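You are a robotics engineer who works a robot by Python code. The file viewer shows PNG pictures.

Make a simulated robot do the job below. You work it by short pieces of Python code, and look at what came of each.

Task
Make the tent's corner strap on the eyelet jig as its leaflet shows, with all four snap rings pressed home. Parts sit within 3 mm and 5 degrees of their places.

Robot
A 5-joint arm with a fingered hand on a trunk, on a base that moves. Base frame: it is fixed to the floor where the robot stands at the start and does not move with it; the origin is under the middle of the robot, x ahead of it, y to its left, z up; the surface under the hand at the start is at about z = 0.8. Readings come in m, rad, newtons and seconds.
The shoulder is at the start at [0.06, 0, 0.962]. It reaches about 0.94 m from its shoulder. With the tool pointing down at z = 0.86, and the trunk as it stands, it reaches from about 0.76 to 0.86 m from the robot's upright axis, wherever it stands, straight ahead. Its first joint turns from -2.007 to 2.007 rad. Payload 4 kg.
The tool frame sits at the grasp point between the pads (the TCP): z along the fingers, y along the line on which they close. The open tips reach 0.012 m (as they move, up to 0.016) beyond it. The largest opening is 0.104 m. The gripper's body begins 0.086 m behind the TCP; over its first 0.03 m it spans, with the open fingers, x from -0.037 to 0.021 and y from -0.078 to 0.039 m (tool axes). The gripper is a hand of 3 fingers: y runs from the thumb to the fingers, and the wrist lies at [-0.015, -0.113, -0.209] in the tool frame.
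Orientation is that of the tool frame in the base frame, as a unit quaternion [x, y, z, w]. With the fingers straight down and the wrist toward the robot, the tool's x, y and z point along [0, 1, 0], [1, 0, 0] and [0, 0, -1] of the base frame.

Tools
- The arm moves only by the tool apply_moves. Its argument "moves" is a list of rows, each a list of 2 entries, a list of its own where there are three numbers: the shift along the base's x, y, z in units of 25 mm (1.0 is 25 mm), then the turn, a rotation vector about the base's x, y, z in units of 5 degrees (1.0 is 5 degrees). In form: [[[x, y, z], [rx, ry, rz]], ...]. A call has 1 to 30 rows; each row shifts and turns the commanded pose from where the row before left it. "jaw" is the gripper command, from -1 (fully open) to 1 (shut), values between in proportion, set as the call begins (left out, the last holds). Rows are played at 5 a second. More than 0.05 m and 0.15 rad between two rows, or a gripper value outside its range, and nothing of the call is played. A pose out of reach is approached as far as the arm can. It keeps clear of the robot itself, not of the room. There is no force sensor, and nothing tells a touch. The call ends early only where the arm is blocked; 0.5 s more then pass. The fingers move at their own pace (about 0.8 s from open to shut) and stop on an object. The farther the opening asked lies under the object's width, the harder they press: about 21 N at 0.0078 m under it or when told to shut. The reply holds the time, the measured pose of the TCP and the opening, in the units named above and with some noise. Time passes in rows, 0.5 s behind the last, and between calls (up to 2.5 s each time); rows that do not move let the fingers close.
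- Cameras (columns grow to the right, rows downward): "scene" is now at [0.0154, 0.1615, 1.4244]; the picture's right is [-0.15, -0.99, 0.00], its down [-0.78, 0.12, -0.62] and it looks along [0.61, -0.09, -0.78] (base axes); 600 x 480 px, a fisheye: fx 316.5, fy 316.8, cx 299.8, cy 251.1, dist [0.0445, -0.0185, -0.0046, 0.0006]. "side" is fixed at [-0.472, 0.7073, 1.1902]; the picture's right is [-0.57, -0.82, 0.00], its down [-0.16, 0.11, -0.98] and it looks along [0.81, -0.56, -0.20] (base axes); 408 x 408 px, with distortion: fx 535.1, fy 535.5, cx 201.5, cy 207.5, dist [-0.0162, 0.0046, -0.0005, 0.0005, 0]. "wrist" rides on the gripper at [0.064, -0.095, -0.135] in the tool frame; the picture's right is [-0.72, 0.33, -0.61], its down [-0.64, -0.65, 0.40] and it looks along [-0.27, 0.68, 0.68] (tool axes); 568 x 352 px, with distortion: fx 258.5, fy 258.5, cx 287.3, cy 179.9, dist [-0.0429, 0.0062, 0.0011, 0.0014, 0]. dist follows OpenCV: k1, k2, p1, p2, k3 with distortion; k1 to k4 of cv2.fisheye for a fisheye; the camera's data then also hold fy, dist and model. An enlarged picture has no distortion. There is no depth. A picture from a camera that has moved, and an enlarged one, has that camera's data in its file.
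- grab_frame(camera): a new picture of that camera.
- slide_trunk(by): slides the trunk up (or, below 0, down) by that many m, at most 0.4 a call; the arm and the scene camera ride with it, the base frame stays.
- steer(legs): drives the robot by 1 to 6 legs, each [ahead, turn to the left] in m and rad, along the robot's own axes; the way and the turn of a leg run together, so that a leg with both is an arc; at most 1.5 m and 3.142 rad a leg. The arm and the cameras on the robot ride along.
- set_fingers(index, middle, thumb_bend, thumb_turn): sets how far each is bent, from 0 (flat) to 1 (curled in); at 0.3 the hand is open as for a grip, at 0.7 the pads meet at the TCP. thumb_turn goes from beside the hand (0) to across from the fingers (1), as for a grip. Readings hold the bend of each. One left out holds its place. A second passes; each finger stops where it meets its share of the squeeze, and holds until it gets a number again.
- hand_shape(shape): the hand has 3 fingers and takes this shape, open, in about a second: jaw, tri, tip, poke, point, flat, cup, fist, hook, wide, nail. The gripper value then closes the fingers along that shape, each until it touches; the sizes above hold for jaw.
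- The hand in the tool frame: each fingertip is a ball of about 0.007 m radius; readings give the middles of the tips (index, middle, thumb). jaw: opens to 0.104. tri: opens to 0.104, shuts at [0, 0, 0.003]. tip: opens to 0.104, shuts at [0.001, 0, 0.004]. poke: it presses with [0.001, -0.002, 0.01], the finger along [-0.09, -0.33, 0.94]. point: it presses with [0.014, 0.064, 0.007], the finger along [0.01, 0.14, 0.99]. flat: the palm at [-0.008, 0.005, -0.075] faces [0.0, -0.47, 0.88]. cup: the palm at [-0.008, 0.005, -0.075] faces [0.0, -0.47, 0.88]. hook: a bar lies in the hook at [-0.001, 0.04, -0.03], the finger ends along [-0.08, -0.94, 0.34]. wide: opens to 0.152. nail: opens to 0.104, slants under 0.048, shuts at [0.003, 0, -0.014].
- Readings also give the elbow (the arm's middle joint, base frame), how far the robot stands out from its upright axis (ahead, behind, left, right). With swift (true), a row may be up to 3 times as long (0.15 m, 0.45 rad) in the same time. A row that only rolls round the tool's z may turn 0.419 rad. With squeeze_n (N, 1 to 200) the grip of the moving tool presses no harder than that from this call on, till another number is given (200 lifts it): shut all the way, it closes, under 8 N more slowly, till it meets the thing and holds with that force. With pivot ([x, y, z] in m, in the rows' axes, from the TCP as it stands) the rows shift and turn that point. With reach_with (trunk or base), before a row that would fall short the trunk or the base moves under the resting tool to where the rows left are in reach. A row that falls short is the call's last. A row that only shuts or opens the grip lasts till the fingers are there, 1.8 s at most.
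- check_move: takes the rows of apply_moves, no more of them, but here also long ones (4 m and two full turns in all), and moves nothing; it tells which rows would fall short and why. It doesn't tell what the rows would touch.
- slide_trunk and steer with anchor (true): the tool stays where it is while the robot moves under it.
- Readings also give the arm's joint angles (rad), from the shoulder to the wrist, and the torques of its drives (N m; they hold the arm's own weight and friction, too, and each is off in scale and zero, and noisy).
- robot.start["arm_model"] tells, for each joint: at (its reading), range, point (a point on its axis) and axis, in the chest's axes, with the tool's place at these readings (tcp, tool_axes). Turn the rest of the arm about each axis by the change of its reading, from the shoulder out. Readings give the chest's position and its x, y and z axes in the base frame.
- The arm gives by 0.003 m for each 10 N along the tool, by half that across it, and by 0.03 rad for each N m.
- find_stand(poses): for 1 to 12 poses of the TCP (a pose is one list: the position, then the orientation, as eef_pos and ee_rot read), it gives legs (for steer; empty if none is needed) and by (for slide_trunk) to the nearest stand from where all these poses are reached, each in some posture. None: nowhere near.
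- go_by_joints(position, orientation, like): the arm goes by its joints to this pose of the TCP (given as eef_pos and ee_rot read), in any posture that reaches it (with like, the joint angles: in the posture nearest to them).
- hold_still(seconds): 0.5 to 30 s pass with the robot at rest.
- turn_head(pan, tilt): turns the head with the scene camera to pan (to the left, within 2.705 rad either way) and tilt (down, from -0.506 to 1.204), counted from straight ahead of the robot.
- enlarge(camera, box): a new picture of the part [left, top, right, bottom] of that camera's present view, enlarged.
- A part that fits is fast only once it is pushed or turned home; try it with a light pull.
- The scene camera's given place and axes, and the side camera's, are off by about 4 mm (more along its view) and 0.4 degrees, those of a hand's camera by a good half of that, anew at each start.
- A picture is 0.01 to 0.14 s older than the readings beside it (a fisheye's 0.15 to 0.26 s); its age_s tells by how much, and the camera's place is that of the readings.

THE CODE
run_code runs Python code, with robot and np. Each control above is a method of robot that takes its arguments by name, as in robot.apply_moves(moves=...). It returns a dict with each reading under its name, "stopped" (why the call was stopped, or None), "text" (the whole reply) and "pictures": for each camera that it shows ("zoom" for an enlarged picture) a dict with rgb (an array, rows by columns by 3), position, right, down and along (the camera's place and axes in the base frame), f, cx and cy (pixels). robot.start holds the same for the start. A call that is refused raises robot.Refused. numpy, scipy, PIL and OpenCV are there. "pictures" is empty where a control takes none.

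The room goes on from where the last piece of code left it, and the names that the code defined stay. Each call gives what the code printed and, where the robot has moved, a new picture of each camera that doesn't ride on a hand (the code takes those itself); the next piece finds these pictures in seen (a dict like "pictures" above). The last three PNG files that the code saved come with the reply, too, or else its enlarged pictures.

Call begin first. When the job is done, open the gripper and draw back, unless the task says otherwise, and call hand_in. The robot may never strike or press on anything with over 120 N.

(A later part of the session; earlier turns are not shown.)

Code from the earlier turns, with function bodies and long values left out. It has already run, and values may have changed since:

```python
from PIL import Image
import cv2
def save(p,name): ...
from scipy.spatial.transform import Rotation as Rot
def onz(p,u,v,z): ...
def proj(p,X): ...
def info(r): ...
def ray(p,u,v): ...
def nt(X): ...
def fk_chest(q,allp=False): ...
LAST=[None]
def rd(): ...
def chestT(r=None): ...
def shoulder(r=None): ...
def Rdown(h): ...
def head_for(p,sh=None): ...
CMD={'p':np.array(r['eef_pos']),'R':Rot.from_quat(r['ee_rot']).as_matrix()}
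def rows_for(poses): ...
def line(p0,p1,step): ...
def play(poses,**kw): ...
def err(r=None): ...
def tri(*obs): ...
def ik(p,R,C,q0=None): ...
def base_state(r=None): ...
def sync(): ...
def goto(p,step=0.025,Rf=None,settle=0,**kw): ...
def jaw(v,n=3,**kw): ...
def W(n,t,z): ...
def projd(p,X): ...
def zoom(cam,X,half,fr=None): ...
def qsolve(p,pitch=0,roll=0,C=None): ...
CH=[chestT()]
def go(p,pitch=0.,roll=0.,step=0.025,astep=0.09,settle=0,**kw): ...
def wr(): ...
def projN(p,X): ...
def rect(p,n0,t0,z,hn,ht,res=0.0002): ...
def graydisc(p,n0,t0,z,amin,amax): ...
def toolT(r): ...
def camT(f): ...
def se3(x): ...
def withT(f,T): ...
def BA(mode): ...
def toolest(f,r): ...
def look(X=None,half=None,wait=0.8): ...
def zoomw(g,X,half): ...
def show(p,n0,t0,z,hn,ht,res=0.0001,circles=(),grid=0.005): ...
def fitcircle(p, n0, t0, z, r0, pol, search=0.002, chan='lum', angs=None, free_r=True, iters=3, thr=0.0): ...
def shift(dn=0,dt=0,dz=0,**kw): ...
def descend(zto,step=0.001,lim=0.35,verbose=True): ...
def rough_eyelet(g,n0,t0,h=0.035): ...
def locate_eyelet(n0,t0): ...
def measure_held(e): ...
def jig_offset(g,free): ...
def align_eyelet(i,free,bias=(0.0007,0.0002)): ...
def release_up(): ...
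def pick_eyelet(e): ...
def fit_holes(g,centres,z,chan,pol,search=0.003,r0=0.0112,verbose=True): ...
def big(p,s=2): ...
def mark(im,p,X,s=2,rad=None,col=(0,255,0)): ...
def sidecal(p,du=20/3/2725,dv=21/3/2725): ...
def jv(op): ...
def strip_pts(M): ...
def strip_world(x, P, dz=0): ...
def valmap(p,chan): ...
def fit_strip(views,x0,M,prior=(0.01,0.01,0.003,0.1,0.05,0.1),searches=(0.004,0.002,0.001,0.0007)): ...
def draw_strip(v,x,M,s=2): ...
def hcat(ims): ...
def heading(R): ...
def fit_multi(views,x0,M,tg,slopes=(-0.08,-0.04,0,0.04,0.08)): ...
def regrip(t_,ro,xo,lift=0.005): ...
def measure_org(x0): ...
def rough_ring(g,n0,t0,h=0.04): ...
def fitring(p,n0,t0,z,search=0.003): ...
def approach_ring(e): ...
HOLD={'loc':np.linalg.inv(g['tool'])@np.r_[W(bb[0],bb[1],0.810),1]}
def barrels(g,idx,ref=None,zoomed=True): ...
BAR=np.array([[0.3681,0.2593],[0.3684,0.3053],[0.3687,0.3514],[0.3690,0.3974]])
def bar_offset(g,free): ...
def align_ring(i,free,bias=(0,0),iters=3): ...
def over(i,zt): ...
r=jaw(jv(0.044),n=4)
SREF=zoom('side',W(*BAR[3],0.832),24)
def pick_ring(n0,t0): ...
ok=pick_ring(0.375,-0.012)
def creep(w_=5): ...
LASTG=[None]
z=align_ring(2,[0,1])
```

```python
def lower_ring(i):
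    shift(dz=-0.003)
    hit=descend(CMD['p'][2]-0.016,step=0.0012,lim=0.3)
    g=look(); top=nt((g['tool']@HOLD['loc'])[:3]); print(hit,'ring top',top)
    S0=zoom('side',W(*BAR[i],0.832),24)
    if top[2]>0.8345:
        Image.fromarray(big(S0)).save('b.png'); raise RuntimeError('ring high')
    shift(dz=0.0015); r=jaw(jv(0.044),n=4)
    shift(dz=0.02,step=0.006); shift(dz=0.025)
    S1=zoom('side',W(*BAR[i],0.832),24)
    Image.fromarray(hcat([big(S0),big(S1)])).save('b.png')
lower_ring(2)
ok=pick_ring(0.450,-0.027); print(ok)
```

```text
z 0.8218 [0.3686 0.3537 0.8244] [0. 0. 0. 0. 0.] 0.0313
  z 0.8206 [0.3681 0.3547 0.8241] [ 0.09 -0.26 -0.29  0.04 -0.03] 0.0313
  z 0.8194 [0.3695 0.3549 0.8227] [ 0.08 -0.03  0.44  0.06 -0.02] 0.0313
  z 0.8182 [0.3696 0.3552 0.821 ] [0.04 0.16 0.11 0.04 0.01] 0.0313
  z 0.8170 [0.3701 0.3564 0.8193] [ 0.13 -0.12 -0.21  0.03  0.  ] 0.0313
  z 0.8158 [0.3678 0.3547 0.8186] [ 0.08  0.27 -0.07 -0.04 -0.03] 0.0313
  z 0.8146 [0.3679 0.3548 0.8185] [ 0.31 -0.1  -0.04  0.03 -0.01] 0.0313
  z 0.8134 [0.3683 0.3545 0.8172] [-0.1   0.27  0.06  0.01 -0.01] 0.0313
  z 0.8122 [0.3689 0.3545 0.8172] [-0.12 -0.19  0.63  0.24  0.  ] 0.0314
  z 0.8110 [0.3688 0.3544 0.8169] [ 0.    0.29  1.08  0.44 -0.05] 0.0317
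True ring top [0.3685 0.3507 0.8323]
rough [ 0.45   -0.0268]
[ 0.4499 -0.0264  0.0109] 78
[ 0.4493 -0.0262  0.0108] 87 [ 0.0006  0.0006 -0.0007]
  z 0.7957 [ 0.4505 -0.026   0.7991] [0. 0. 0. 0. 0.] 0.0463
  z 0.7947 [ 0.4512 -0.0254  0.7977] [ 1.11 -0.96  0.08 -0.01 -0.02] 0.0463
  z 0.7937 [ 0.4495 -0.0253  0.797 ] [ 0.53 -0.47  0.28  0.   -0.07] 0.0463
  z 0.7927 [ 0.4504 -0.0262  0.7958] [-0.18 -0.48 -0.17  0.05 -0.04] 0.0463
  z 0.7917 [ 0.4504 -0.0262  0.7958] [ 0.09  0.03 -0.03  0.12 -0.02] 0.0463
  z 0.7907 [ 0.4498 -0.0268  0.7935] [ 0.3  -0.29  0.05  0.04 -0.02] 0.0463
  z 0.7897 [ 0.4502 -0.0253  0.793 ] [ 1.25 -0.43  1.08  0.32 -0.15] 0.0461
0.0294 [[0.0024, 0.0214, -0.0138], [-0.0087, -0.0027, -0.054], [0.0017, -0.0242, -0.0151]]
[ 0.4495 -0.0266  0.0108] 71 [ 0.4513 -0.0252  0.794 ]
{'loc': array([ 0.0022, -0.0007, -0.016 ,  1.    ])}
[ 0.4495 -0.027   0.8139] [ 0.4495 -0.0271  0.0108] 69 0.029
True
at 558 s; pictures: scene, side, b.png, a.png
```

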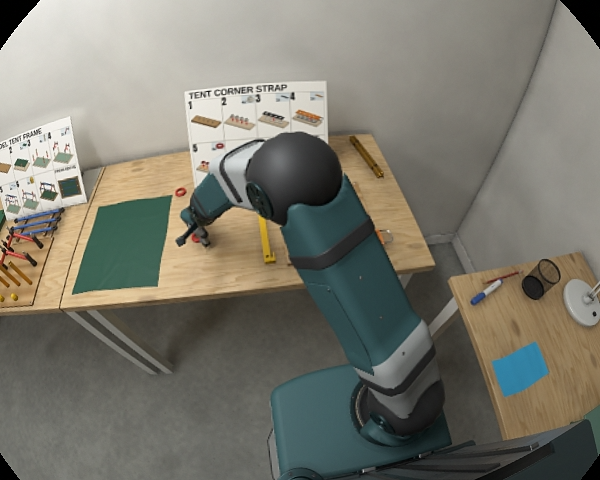

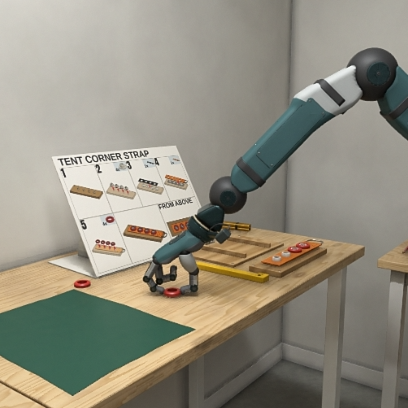

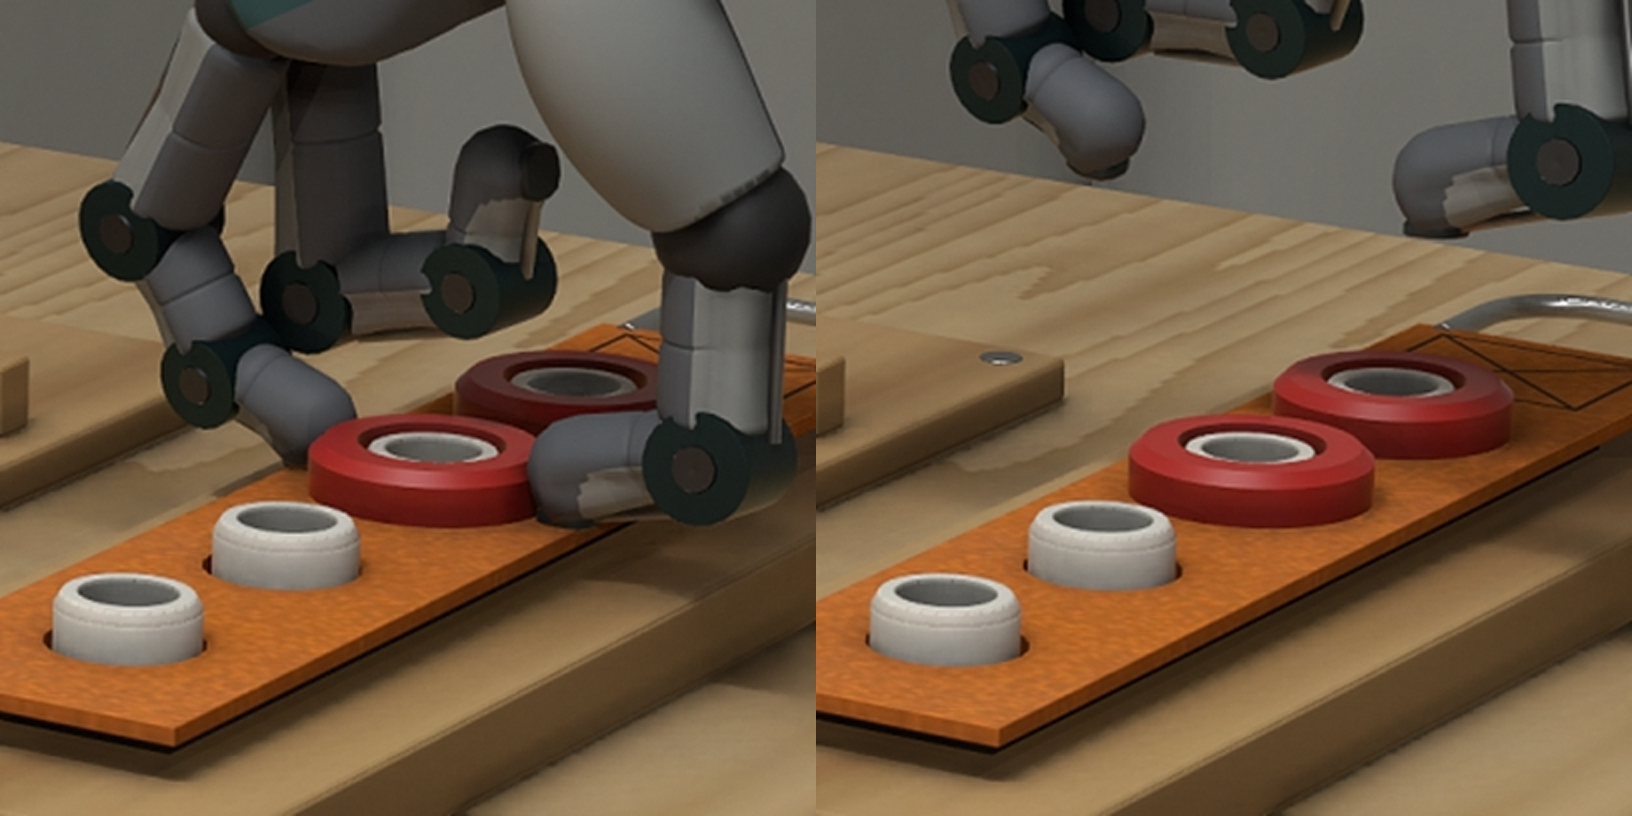

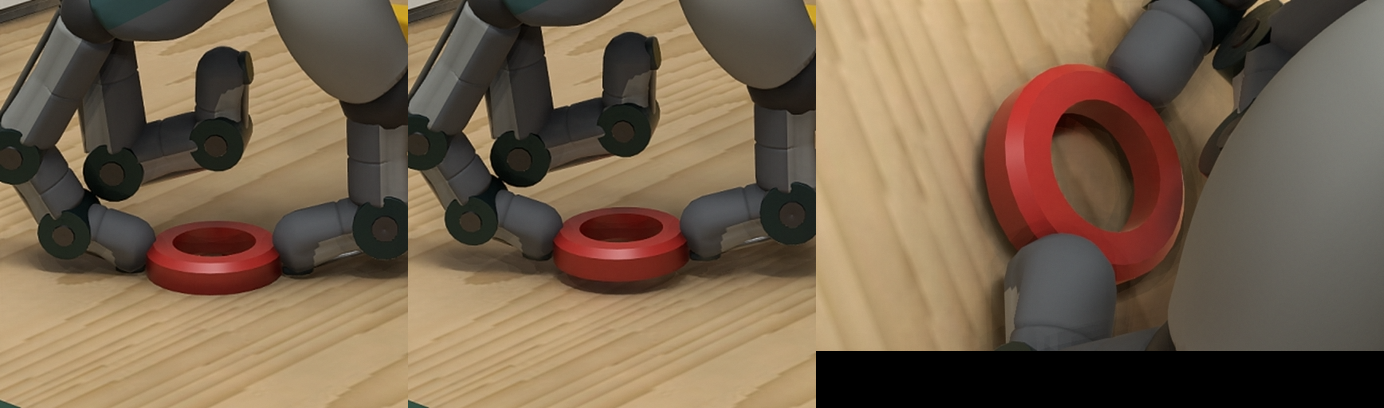

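```python
def resync():
    g=look(wait=0.5); d=g['tool'][:3,3]-CMD['p']; print('resync',nt(d)*1000,err()[1]); CMD['p']=CMD['p']+d
assert creep(3)
shift(dz=0.055,step=0.008); go(over(1,0.855),step=0.018); resync(); go(over(1,0.828),step=0.008)
z=align_ring(1,[0]); save(z,'a.png'); Image.fromarray(big(zoom('side',W(*BAR[1],0.832),24))).save('b.png')
```

```text
creep [-0.0166 -0.0488] 71 0.029
resync [-0.6441  0.2917  3.0017] [ 0.1584  0.0367 -0.0326]
   barrel 0 [0.3674 0.259  0.0071] 83
pred [0.3672 0.3041 0.8434] bore [0.3671 0.3044 0.0109] 85 d [0.624  0.5956] open 0.0291
   barrel 0 [0.3682 0.2596 0.0071] 83
pred [0.3684 0.3054 0.8439] bore [0.3683 0.3052 0.0109] 77 d [0.2478 0.4207] open 0.0291
at 571 s; pictures: scene, side, a.png, b.png
```

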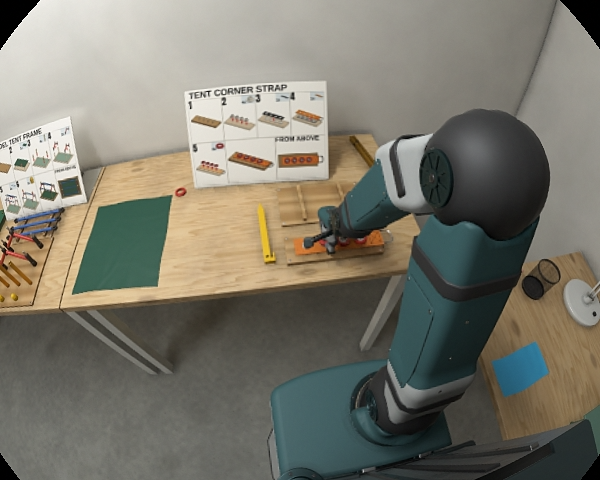

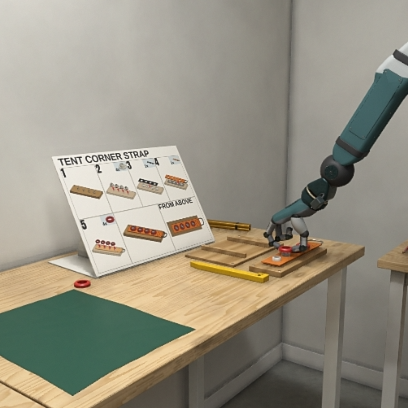

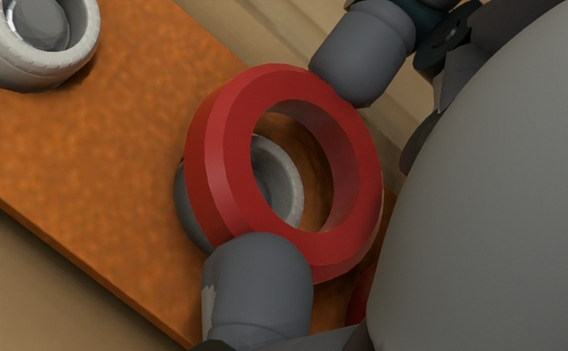

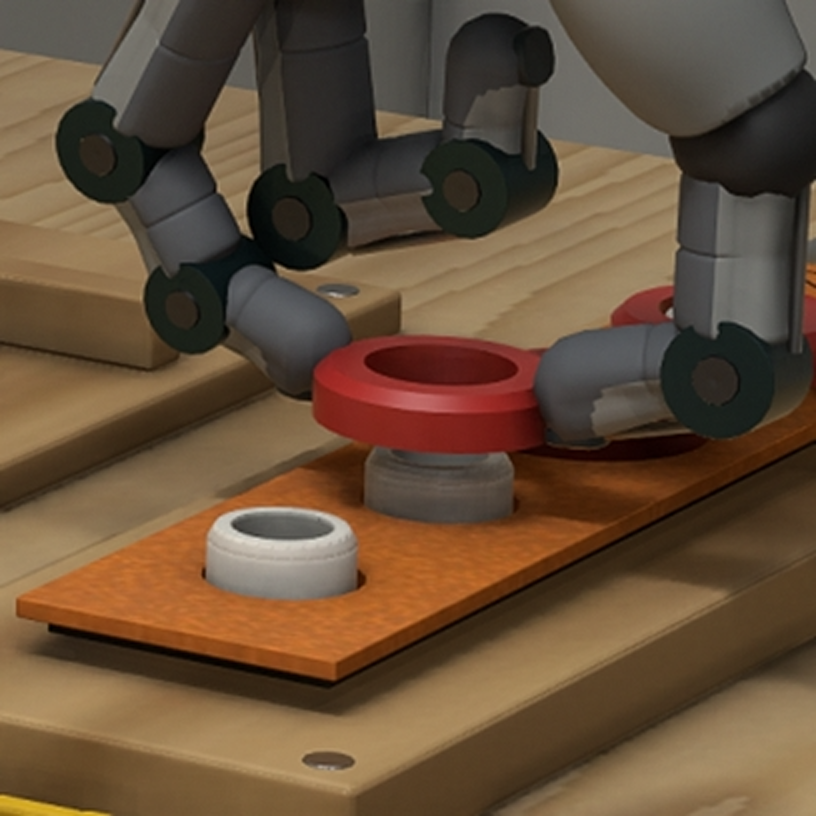

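```python
lower_ring(1)
go(W(0.42,0.25,0.89))
r=robot.steer(legs=[[0.06,0]]); LAST[0]=r; print(r['stopped'],base_state())
sync(); CH[0]=chestT(); print(nt(shoulder()),nt(CMD['p']))
for z_ in (0.79,0.865): print(qsolve(W(0.642,-0.096,z_))[0])
go(W(0.56,-0.05,0.88)); g=look(); save(g,'a.png'); print(rough_ring(g,0.642,-0.096),err())
```

```text
z 0.8238 [0.3686 0.3065 0.8232] [0. 0. 0. 0. 0.] 0.0291
  z 0.8226 [0.3679 0.308  0.8218] [-0.25  0.58 -0.14 -0.03  0.04] 0.0291
  z 0.8214 [0.3696 0.3079 0.8205] [-0.21  0.29 -0.09 -0.07  0.04] 0.0291
  z 0.8202 [0.3688 0.3079 0.8206] [-0.22 -0.03 -0.13 -0.01 -0.03] 0.0291
  z 0.8190 [0.3701 0.3076 0.8196] [-0.29  0.51  0.19  0.03  0.03] 0.0291
  z 0.8178 [0.3684 0.3083 0.818 ] [-0.72  0.35 -0.42 -0.1   0.05] 0.0291
  z 0.8166 [0.3684 0.3085 0.8173] [-0.29  0.24 -0.19 -0.04  0.  ] 0.0291
  z 0.8154 [0.3696 0.3063 0.8162] [-0.39  1.3   1.26  0.22  0.04] 0.0295
  z 0.8142 [0.3697 0.3062 0.816 ] [-0.24  1.89  1.42  0.46 -0.03] 0.0295
True ring top [0.3682 0.3053 0.8315]
None (array([-0.0527,  0.3384,  0.9955]), np.float64(0.3277012384292526))
[0.007  0.3381 0.9955] [0.478  0.25   0.8903]
[-0.5743  1.097   0.      0.9159  0.      0.4827  0.    ]
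[-0.5743  1.0037  0.      0.8757  0.      0.6162  0.    ]
[ 0.641  -0.0978] (array([-1.955 ,  0.8954,  1.    ]), array([-0.146 ,  0.2954, -0.3055]))
at 589 s; pictures: scene, side, b.png, a.png
```

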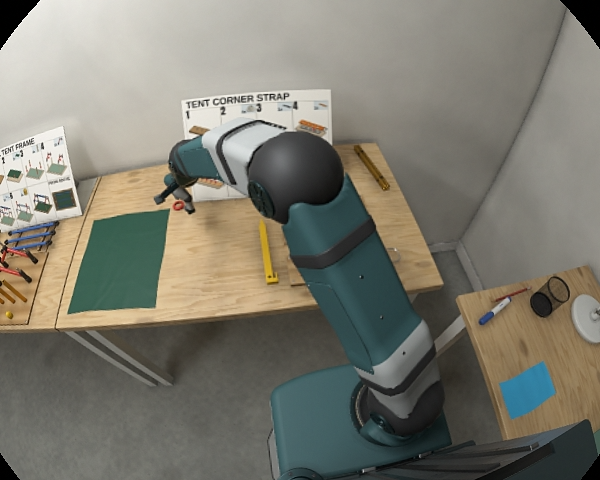

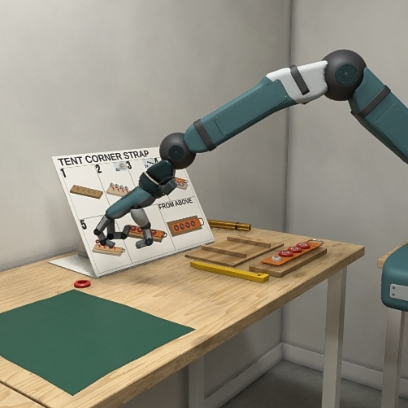

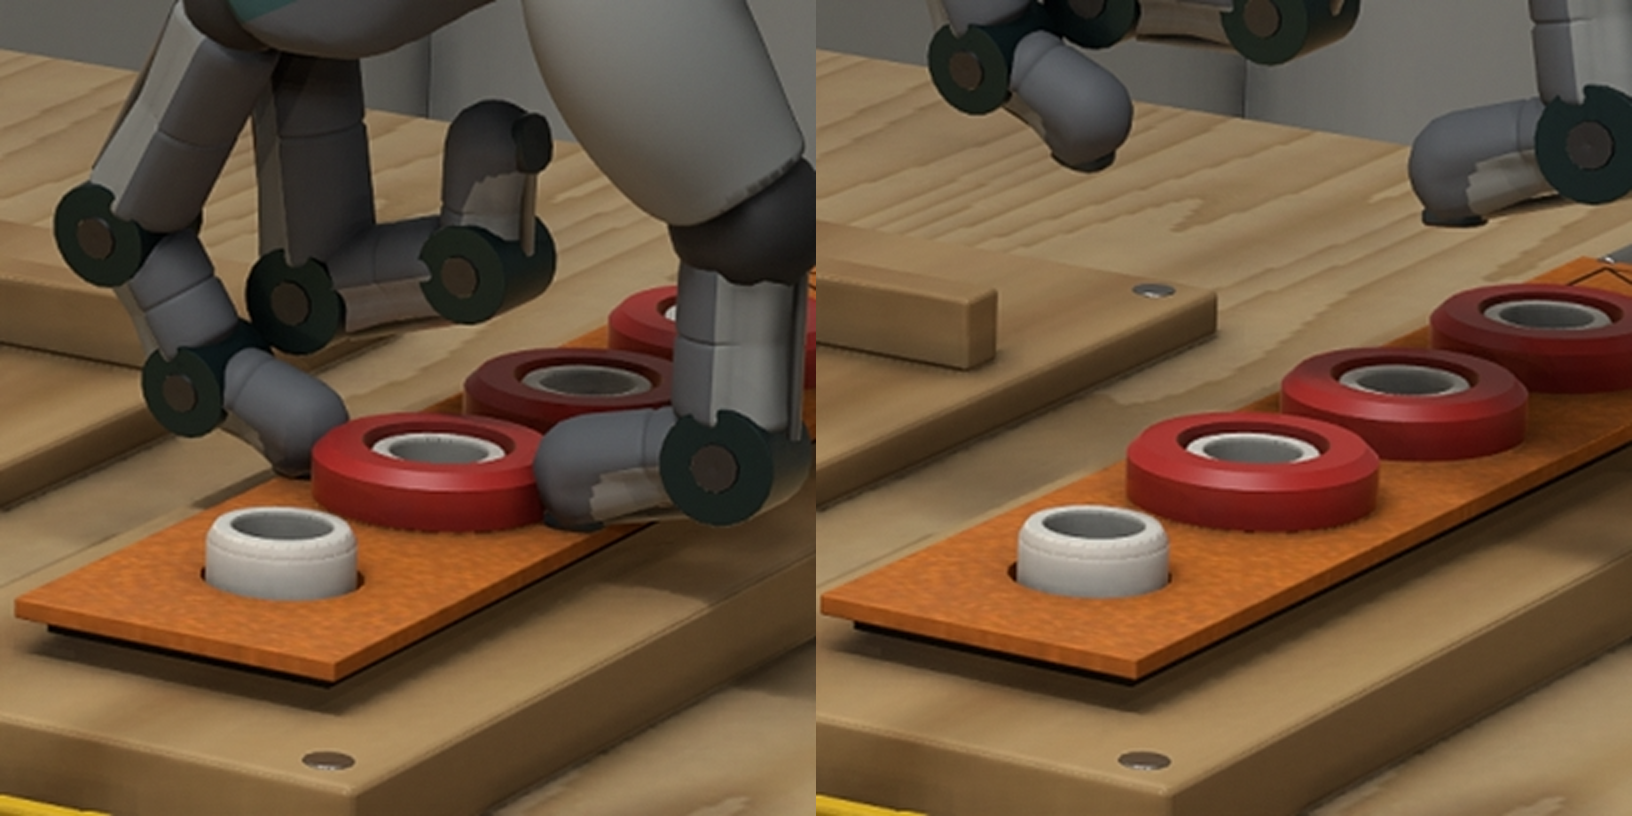

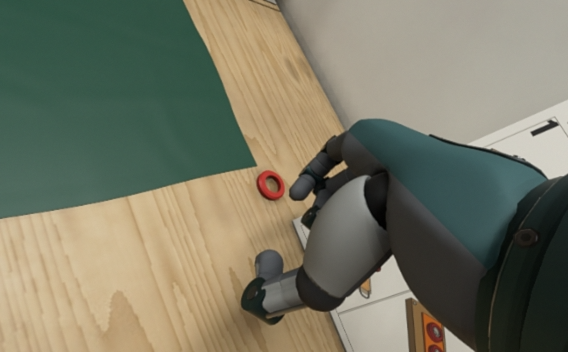

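```python
def resync2(n=3):
    ds=[];Rs=[]
    for i in range(n):
        shift(dz=0.004 if i%2==0 else -0.004); g=look(wait=0.5)
        ds.append(g['tool'][:3,3]-CMD['p']); Rs.append(g['tool'][:3,:3]@CMD['R'].T)
    d=np.mean(ds,0); R=Rot.from_matrix(Rs).mean(); print('resync',nt(d)*1000,np.degrees(R.as_rotvec()))
    CMD['p']=CMD['p']+d; CMD['R']=R.as_matrix()@CMD['R']
resync2(4)
ok=pick_ring(0.640,-0.099); print(ok)
```

```text
resync [-0.8261 -0.9939  0.226 ] [-0.1551  0.291  -0.2975]
rough [ 0.643  -0.0988]
[ 0.6444 -0.0981  0.0109] 81
[ 0.6446 -0.0979  0.0109] 82 [ 0.0026  0.0002 -0.0031]
  z 0.7981 [ 0.6464 -0.0963  0.7975] [0. 0. 0. 0. 0.] 0.0456
  z 0.7971 [ 0.6465 -0.0974  0.7959] [-0.12 -0.45 -0.28 -0.06 -0.03] 0.0456
  z 0.7961 [ 0.6472 -0.0962  0.7965] [-0.45  0.24  0.04  0.09  0.07] 0.0456
  z 0.7951 [ 0.6462 -0.0961  0.7944] [-0.18 -0.2  -0.39 -0.08  0.04] 0.0456
  z 0.7941 [ 0.6451 -0.0981  0.794 ] [-0.25 -0.65  0.55 -0.08  0.04] 0.0456
  z 0.7931 [ 0.6472 -0.0964  0.7951] [-0.67  0.57  1.14  0.04  0.  ] 0.0456
  z 0.7921 [ 0.6472 -0.0965  0.7951] [-0.67  1.31  1.12  0.32  0.02] 0.0461
0.0308 [[0.0014, 0.0214, -0.0138], [-0.0086, -0.0045, -0.0545], [0.0015, -0.0237, -0.0153]]
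[ 0.6444 -0.0981  0.0109] 68 [ 0.6454 -0.0963  0.7941]
{'loc': array([ 0.0021,  0.0002, -0.0159,  1.    ])}
[ 0.6449 -0.0989  0.8137] [ 0.645  -0.0989  0.0109] 65 0.0302
True
at 609 s; pictures: scene, side, a.png
```

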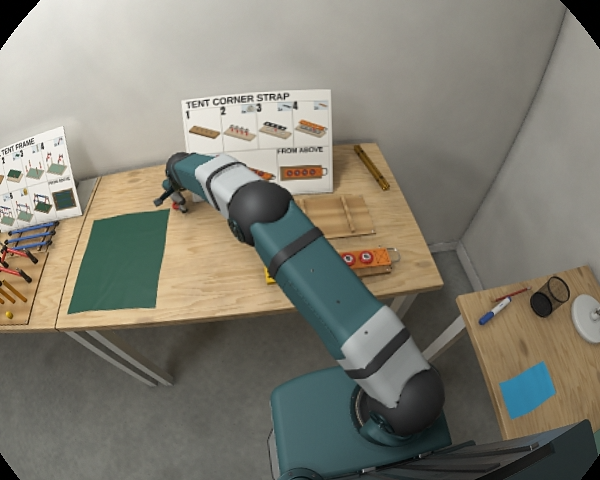

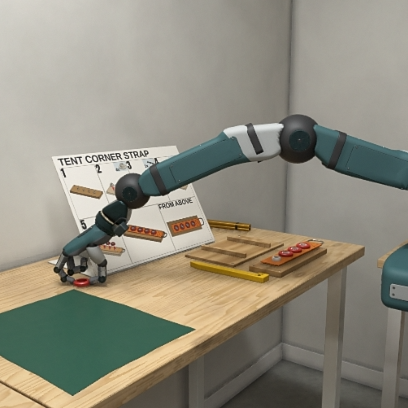

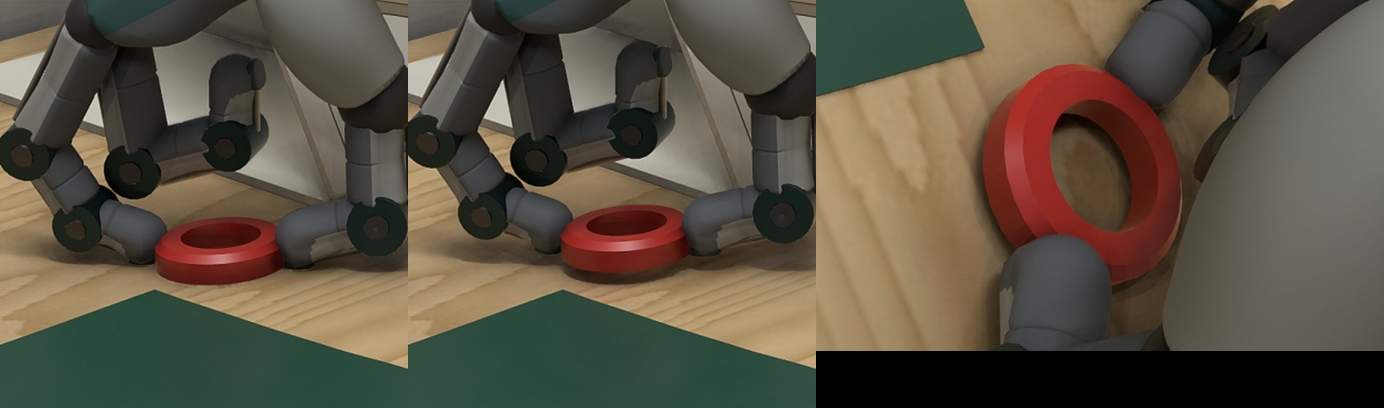

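```python
assert creep(3)
shift(dz=0.025,step=0.008); go(W(0.54,-0.06,0.83),step=0.015); go(W(0.48,0.05,0.83),step=0.015)
r=robot.steer(legs=[[-0.062,0]]); LAST[0]=r; print(r['stopped'],base_state())
sync(); CH[0]=chestT(); print(nt(shoulder()),nt(CMD['p']),LAST[0]['opening'])
shift(dz=0.025,step=0.008); resync2(4)
go(over(0,0.855),step=0.018); go(over(0,0.828),step=0.008)
z=align_ring(0,[],bias=(0.0004,0)); save(z,'a.png'); Image.fromarray(big(zoom('side',W(*BAR[0],0.832),24))).save('b.png')
```

```text
creep [ 0.081 -0.042] 66 0.0302
None (array([-0.1152,  0.3378,  0.996 ]), np.float64(0.3277012384292526))
[-0.0537  0.3369  0.9946] [0.4186 0.0521 0.8293] 0.0301
resync [1.1754 0.7556 0.1606] [-0.0065  0.0205 -0.1332]
    s0 [0.365  0.0853]
    s1 [1.0277 0.2023]
pred [0.3677 0.2584 0.8432] bore [0.368  0.2587 0.0109] 69 d [1.2134 0.7278] open 0.0305
    s0 [ 0.9815 -0.3703]
    s1 [ 1.4465 -0.2713]
pred [0.3689 0.2587 0.8432] bore [0.3692 0.2589 0.0109] 70 d [0.5332 0.0336] open 0.0305
    s0 [-0.0262 -0.3748]
    s1 [ 0.3187 -0.3576]
pred [0.3686 0.2584 0.8434] bore [0.3683 0.2586 0.011 ] 73 d [0.3585 0.3691] open 0.0302
at 633 s; pictures: scene, side, a.png, b.png
```

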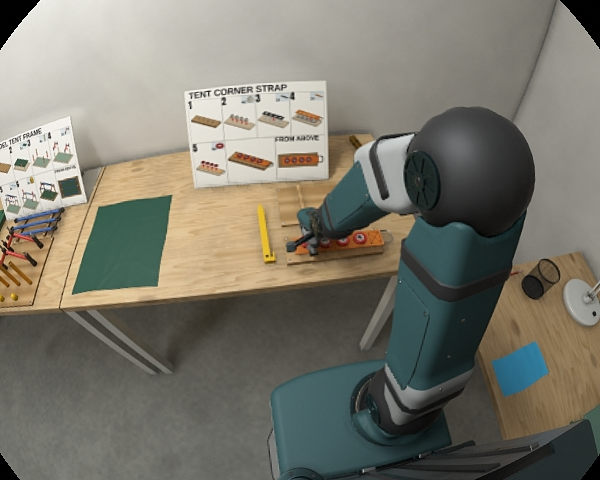

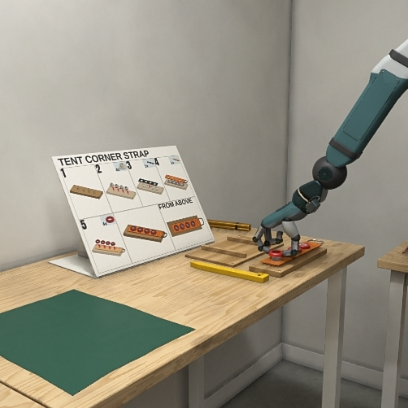

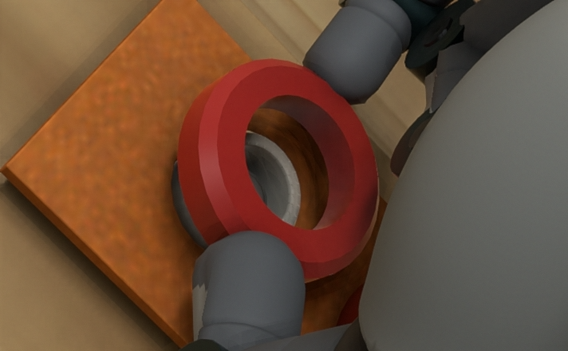

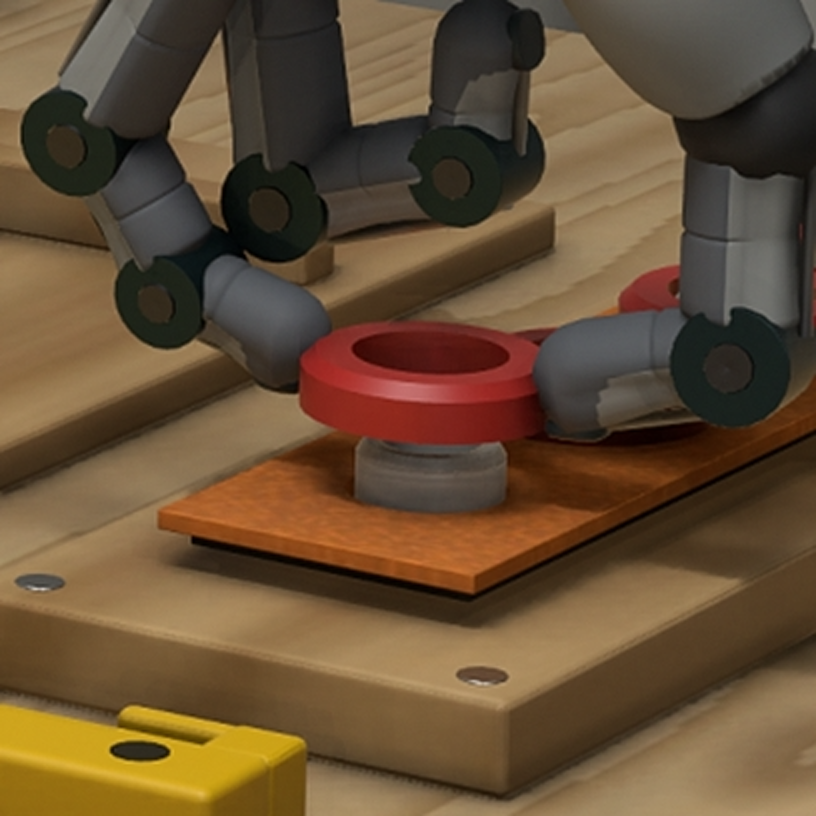

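```python
lower_ring(0)
go(W(0.385,0.33,0.89))
BOXJ=[262,228,330,296]
PRE=robot.enlarge(camera='side',box=[258,222,326,290])['pictures']['zoom']; Image.fromarray(big(PRE,3)).save('a.png')
r=robot.hand_shape(shape='tri'); r=jaw(jv(0.009),n=4,squeeze_n=200); print(r['opening'],r['fingertips'])
a=robot.start['pictures']['side']['rgb']; b_=robot.grab_frame(camera='side')['pictures']['side']['rgb']
Image.fromarray(cv2.resize(np.vstack([a[270:408,0:210],b_[270:408,0:210]]),None,fx=4,fy=4,interpolation=cv2.INTER_CUBIC)).save('c.png')
```

```text
z 0.8238 [0.37   0.2601 0.8233] [0. 0. 0. 0. 0.] 0.0302
  z 0.8226 [0.37   0.2608 0.8215] [-0.03  0.28 -0.1  -0.06  0.  ] 0.0302
  z 0.8214 [0.3696 0.2611 0.8207] [ 0.5   0.08 -0.12  0.03 -0.05] 0.0302
  z 0.8202 [0.3705 0.2609 0.8204] [ 0.09 -0.25 -0.03 -0.01  0.04] 0.0302
  z 0.8190 [0.3692 0.2615 0.8184] [ 0.22  0.22 -0.62  0.03  0.  ] 0.0302
  z 0.8178 [0.3673 0.2606 0.8179] [ 0.61 -0.18 -0.01 -0.03  0.01] 0.0302
  z 0.8166 [0.369  0.2607 0.8173] [ 0.23  0.   -0.19  0.    0.  ] 0.0302
  z 0.8154 [0.3698 0.2612 0.8157] [ 0.55 -0.31  0.28  0.23 -0.03] 0.0307
  z 0.8142 [0.368  0.2614 0.8154] [ 1.09  1.86  1.85  0.41 -0.14] 0.0308
True ring top [0.3679 0.2595 0.8313]
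0.0103 [[0.0089, 0.0111, 0.0038], [-0.0095, 0.012, 0.0048], [0.0001, -0.0129, 0.0028]]
at 649 s; pictures: scene, side, b.png, a.png, c.png
```

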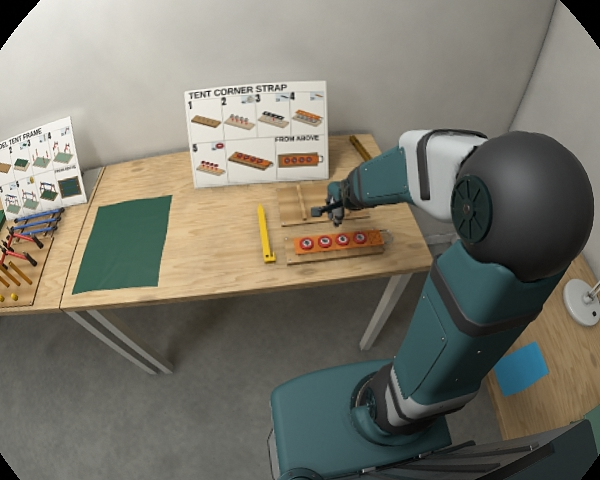

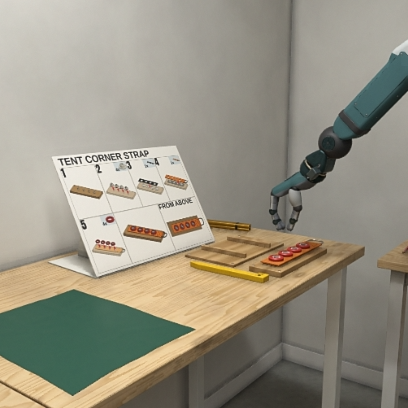

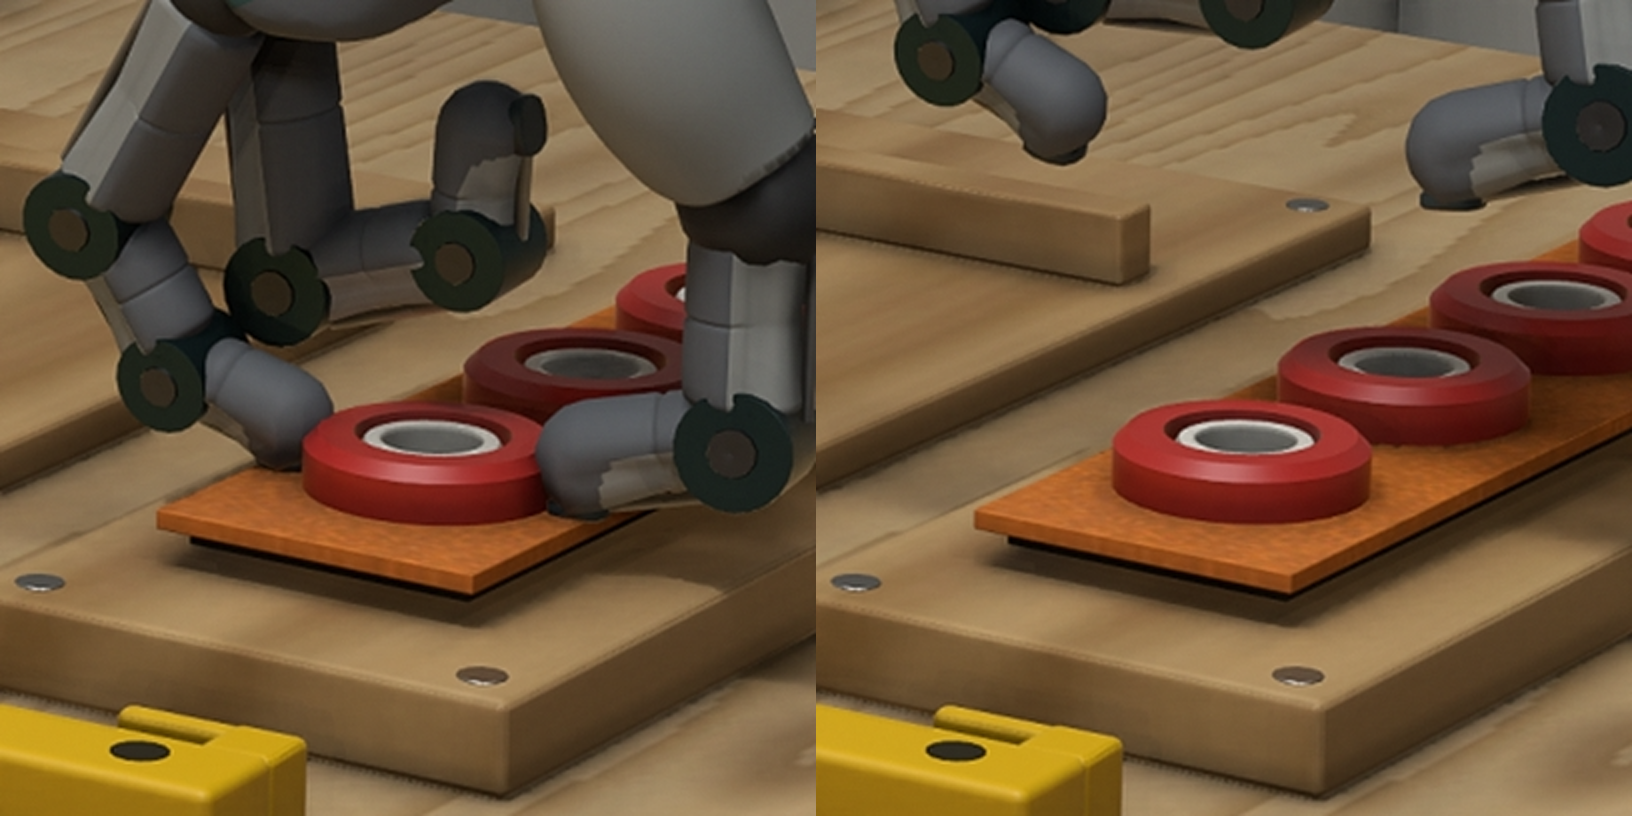

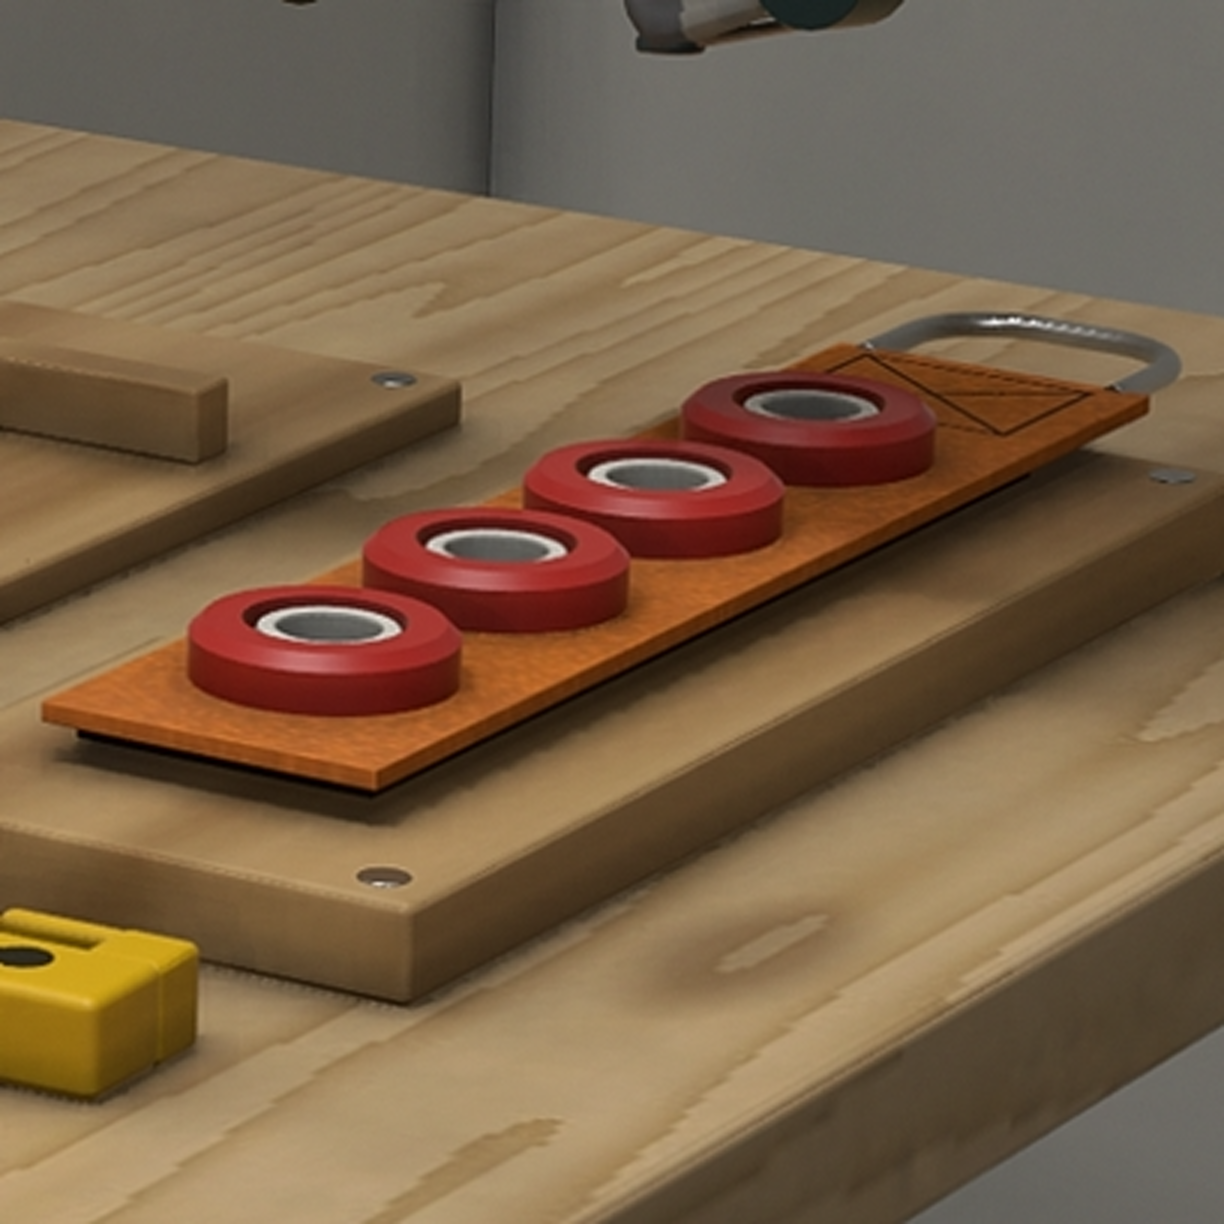

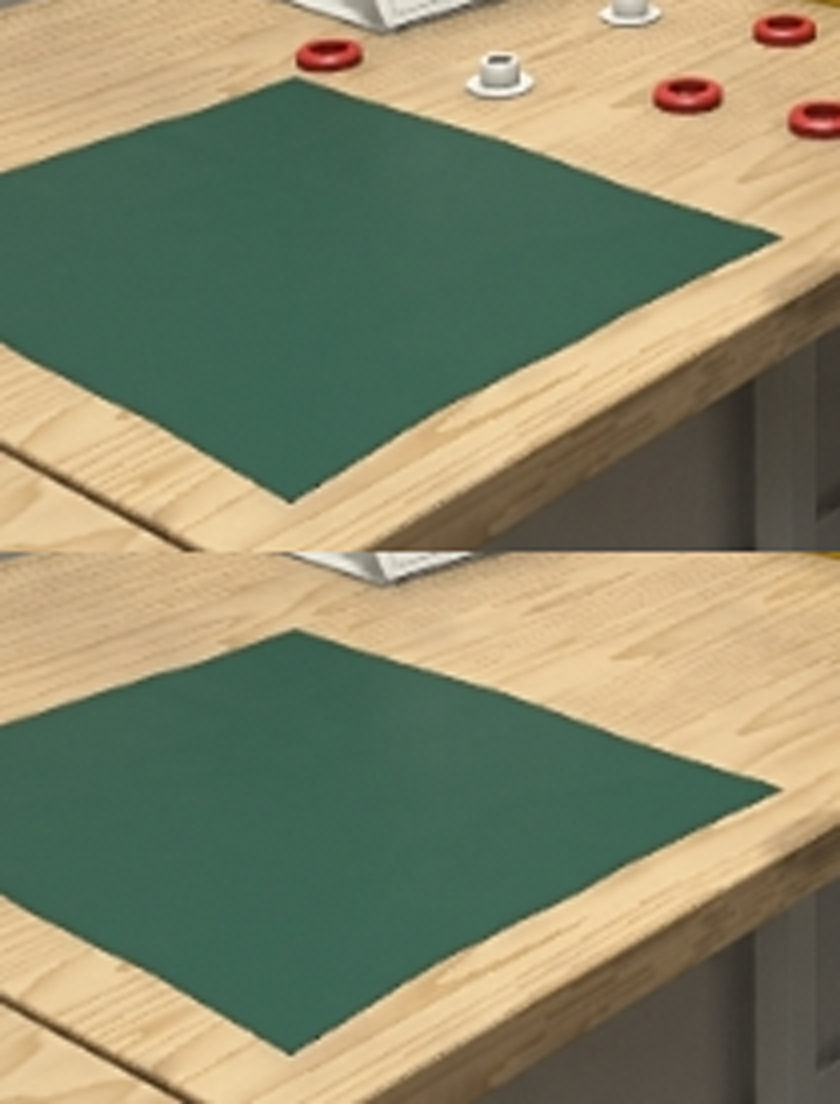

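```python
def force(r,base):
    q=np.array(r['joint angles']); C=chestT(r); J=[]
    for j in (0,1,3,5):
        qq=q.copy(); qq[j]+=1e-4; J.append(((C@fk_chest(qq))[:3,3]-(C@fk_chest(q))[:3,3])/1e-4)
    d=(np.array(r['joint torques'])-base)[[0,1,3,5]]; w=np.array([1,1,1,3.])
    F=np.linalg.lstsq(np.array(J)*w[:,None],d*w,rcond=None)[0]
    return nt(F)   # force the hand puts on the thing
def press(i,Fmax,op=0.006,step=0.0015,maxd=0.022):
    jaw(jv(op),n=2)
    go(W(*BAR[i],0.862)); go(W(*BAR[i],0.848),step=0.005)
    g=look(); c=nt(g['tool'][:3,3]); d=BAR[i]-c[:2]; print('tool',c,g['r']['fingertips'])
    r=shift(d[0],d[1],0.8455-c[2]); base=np.array(r['joint torques']); z0=CMD['p'][2]
    while z0-CMD['p'][2]<maxd:
        r=shift(dz=-step); F=force(r,base); ft=np.array(r['fingertips'])
        print('  d %.4f'%(z0-CMD['p'][2]),nt(np.array(r['eef_pos'])),F.round(1),(ft[:,1]*1000).round(1),(ft[:,2]*1000).round(1))
        if -F[2]>Fmax or np.hypot(F[0],F[1])>20: break
    r=robot.hold_still(seconds=1.0); print('held',force(r,base).round(1))
    return z0
z0=press(0,22)
Image.fromarray(big(zoom('side',W(*BAR[0],0.835),24))).save('a.png'); save(look(W(*BAR[0],0.83),70)[1],'b.png')
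```

```text
tool [0.3669 0.2588 0.8477] [[0.0097, 0.0099, 0.0037], [-0.0086, 0.0101, 0.0032], [0.0003, -0.0113, 0.0027]]
  d 0.0015 [0.3695 0.2588 0.8441] [-0.2 -0.  -0.3] [  9.9  10.1 -11.3] [3.7 3.2 2.7]
  d 0.0030 [0.3686 0.2595 0.844 ] [-2.1 -1.8 -0.9] [  9.9  10.1 -11.3] [3.7 3.2 2.7]
  d 0.0045 [0.3683 0.2583 0.8435] [-0.1 -1.5 -4.4] [  9.9  10.1 -11.3] [3.7 3.2 2.7]
  d 0.0060 [0.3682 0.2583 0.8435] [ 0.2 -1.1 -6.9] [  9.9  10.1 -11.3] [3.7 3.2 2.7]
  d 0.0075 [0.3679 0.2578 0.8438] [ -0.8  -0.5 -10.6] [  8.5  10.1 -11.5] [3.5 3.2 2.9]
  d 0.0090 [0.3691 0.2579 0.8429] [  1.1  -1.7 -14.6] [  8.4  10.1 -10.4] [4.5 3.2 3. ]
  d 0.0105 [0.3694 0.2578 0.8428] [  0.8  -3.8 -17. ] [  8.4  10.1 -10.4] [4.5 3.2 3. ]
  d 0.0120 [0.3691 0.2578 0.8426] [  2.   -0.2 -19.4] [ 10.3  10.1 -10.4] [3.7 3.2 3. ]
  d 0.0135 [0.3691 0.2576 0.8426] [  0.6  -3.2 -21.3] [ 10.3  10.1 -10.4] [3.7 3.2 3. ]
  d 0.0150 [0.3698 0.2594 0.8413] [ -0.1  -4.2 -22.5] [  8.8  10.1 -11.1] [3.5 3.2 3.2]
held [  0.4  -2.8 -21.4]
at 661 s; pictures: scene, side, a.png, b.png
```

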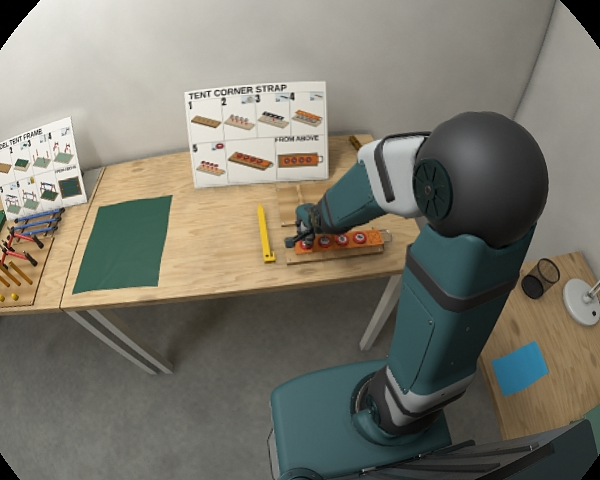

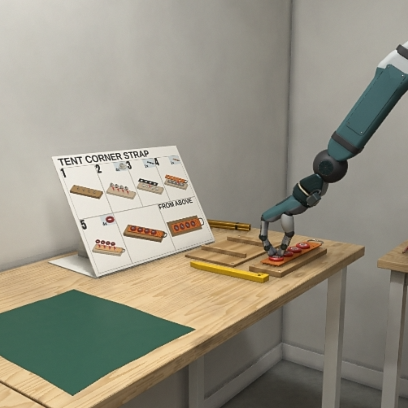

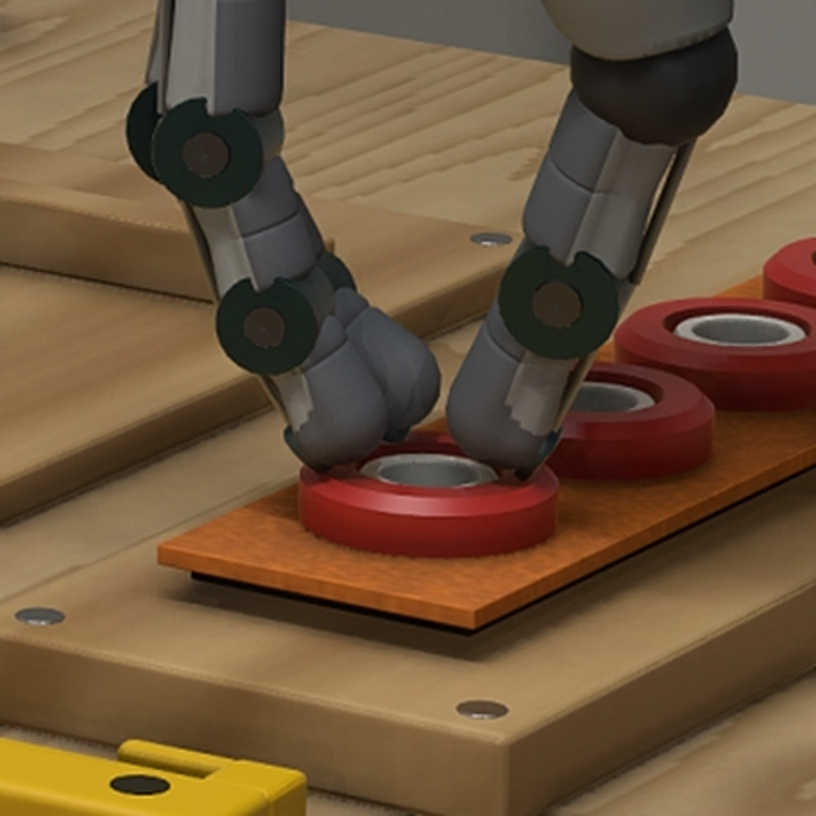

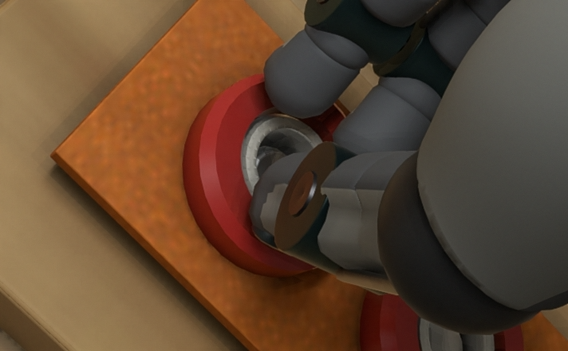

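```python
base=np.array([-0.3,-9.3,0,-6.1,0,-0.55,0])
for k in range(8):
    r=shift(dz=-0.0015); F=force(r,base); ft=np.array(r['fingertips'])
    print('  d %.4f'%(z0-CMD['p'][2]),nt(np.array(r['eef_pos'])),F.round(1),r['joint torques'],(ft[:,1]*1000).round(1),(ft[:,2]*1000).round(1))
    if -F[2]>35: break
r=robot.hold_still(seconds=1.0)
go(np.r_[CMD['p'][:2],z0+0.004],step=0.004); shift(dz=0.04); resync()
def sideshot(): return robot.enlarge(camera='side',box=[258,222,326,290])['pictures']['zoom']
POST=sideshot()
a=big(PRE,3)[520:820,20:660]; b_=big(POST,3)[520:820,20:660]
Image.fromarray(np.vstack([cv2.resize(x_,None,fx=1.5,fy=1.5) for x_ in (a,b_,np.clip(128+3*(a.astype(int)-b_),0,255).astype(np.uint8))])).save('a.png')
```

```text
d 0.0165 [0.3687 0.2575 0.8431] [  3.7  -0.9 -28.5] [-0.37, 2.09, -0.21, 3.16, -0.07, 1.57, -0.28] [ 10.3   9.4 -10.7] [3.8 2.9 2.3]
  d 0.0180 [0.369  0.2575 0.8431] [  3.3  -1.3 -30.8] [-0.58, 3.15, -0.15, 4.17, -0.03, 1.94, -0.3] [ 9.1  7.6 -9.7] [3.9 2.8 1.9]
  d 0.0195 [0.3684 0.2572 0.8424] [  3.6  -0.8 -32.4] [-0.33, 3.73, -0.04, 4.86, -0.08, 1.98, -0.3] [ 9.1  9.4 -9.7] [2.6 3.3 1.9]
  d 0.0210 [0.3686 0.2571 0.8424] [  5.6  -2.2 -38.2] [-0.79, 5.98, -0.01, 5.49, -0.04, 2.25, -0.33] [ 9.1  7.5 -9.7] [2.6 2.7 1.9]
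resync [-0.4694 -0.2732 -1.5193] [ 0.0415 -0.1518  0.2406]
at 668 s; pictures: scene, side, a.png
```

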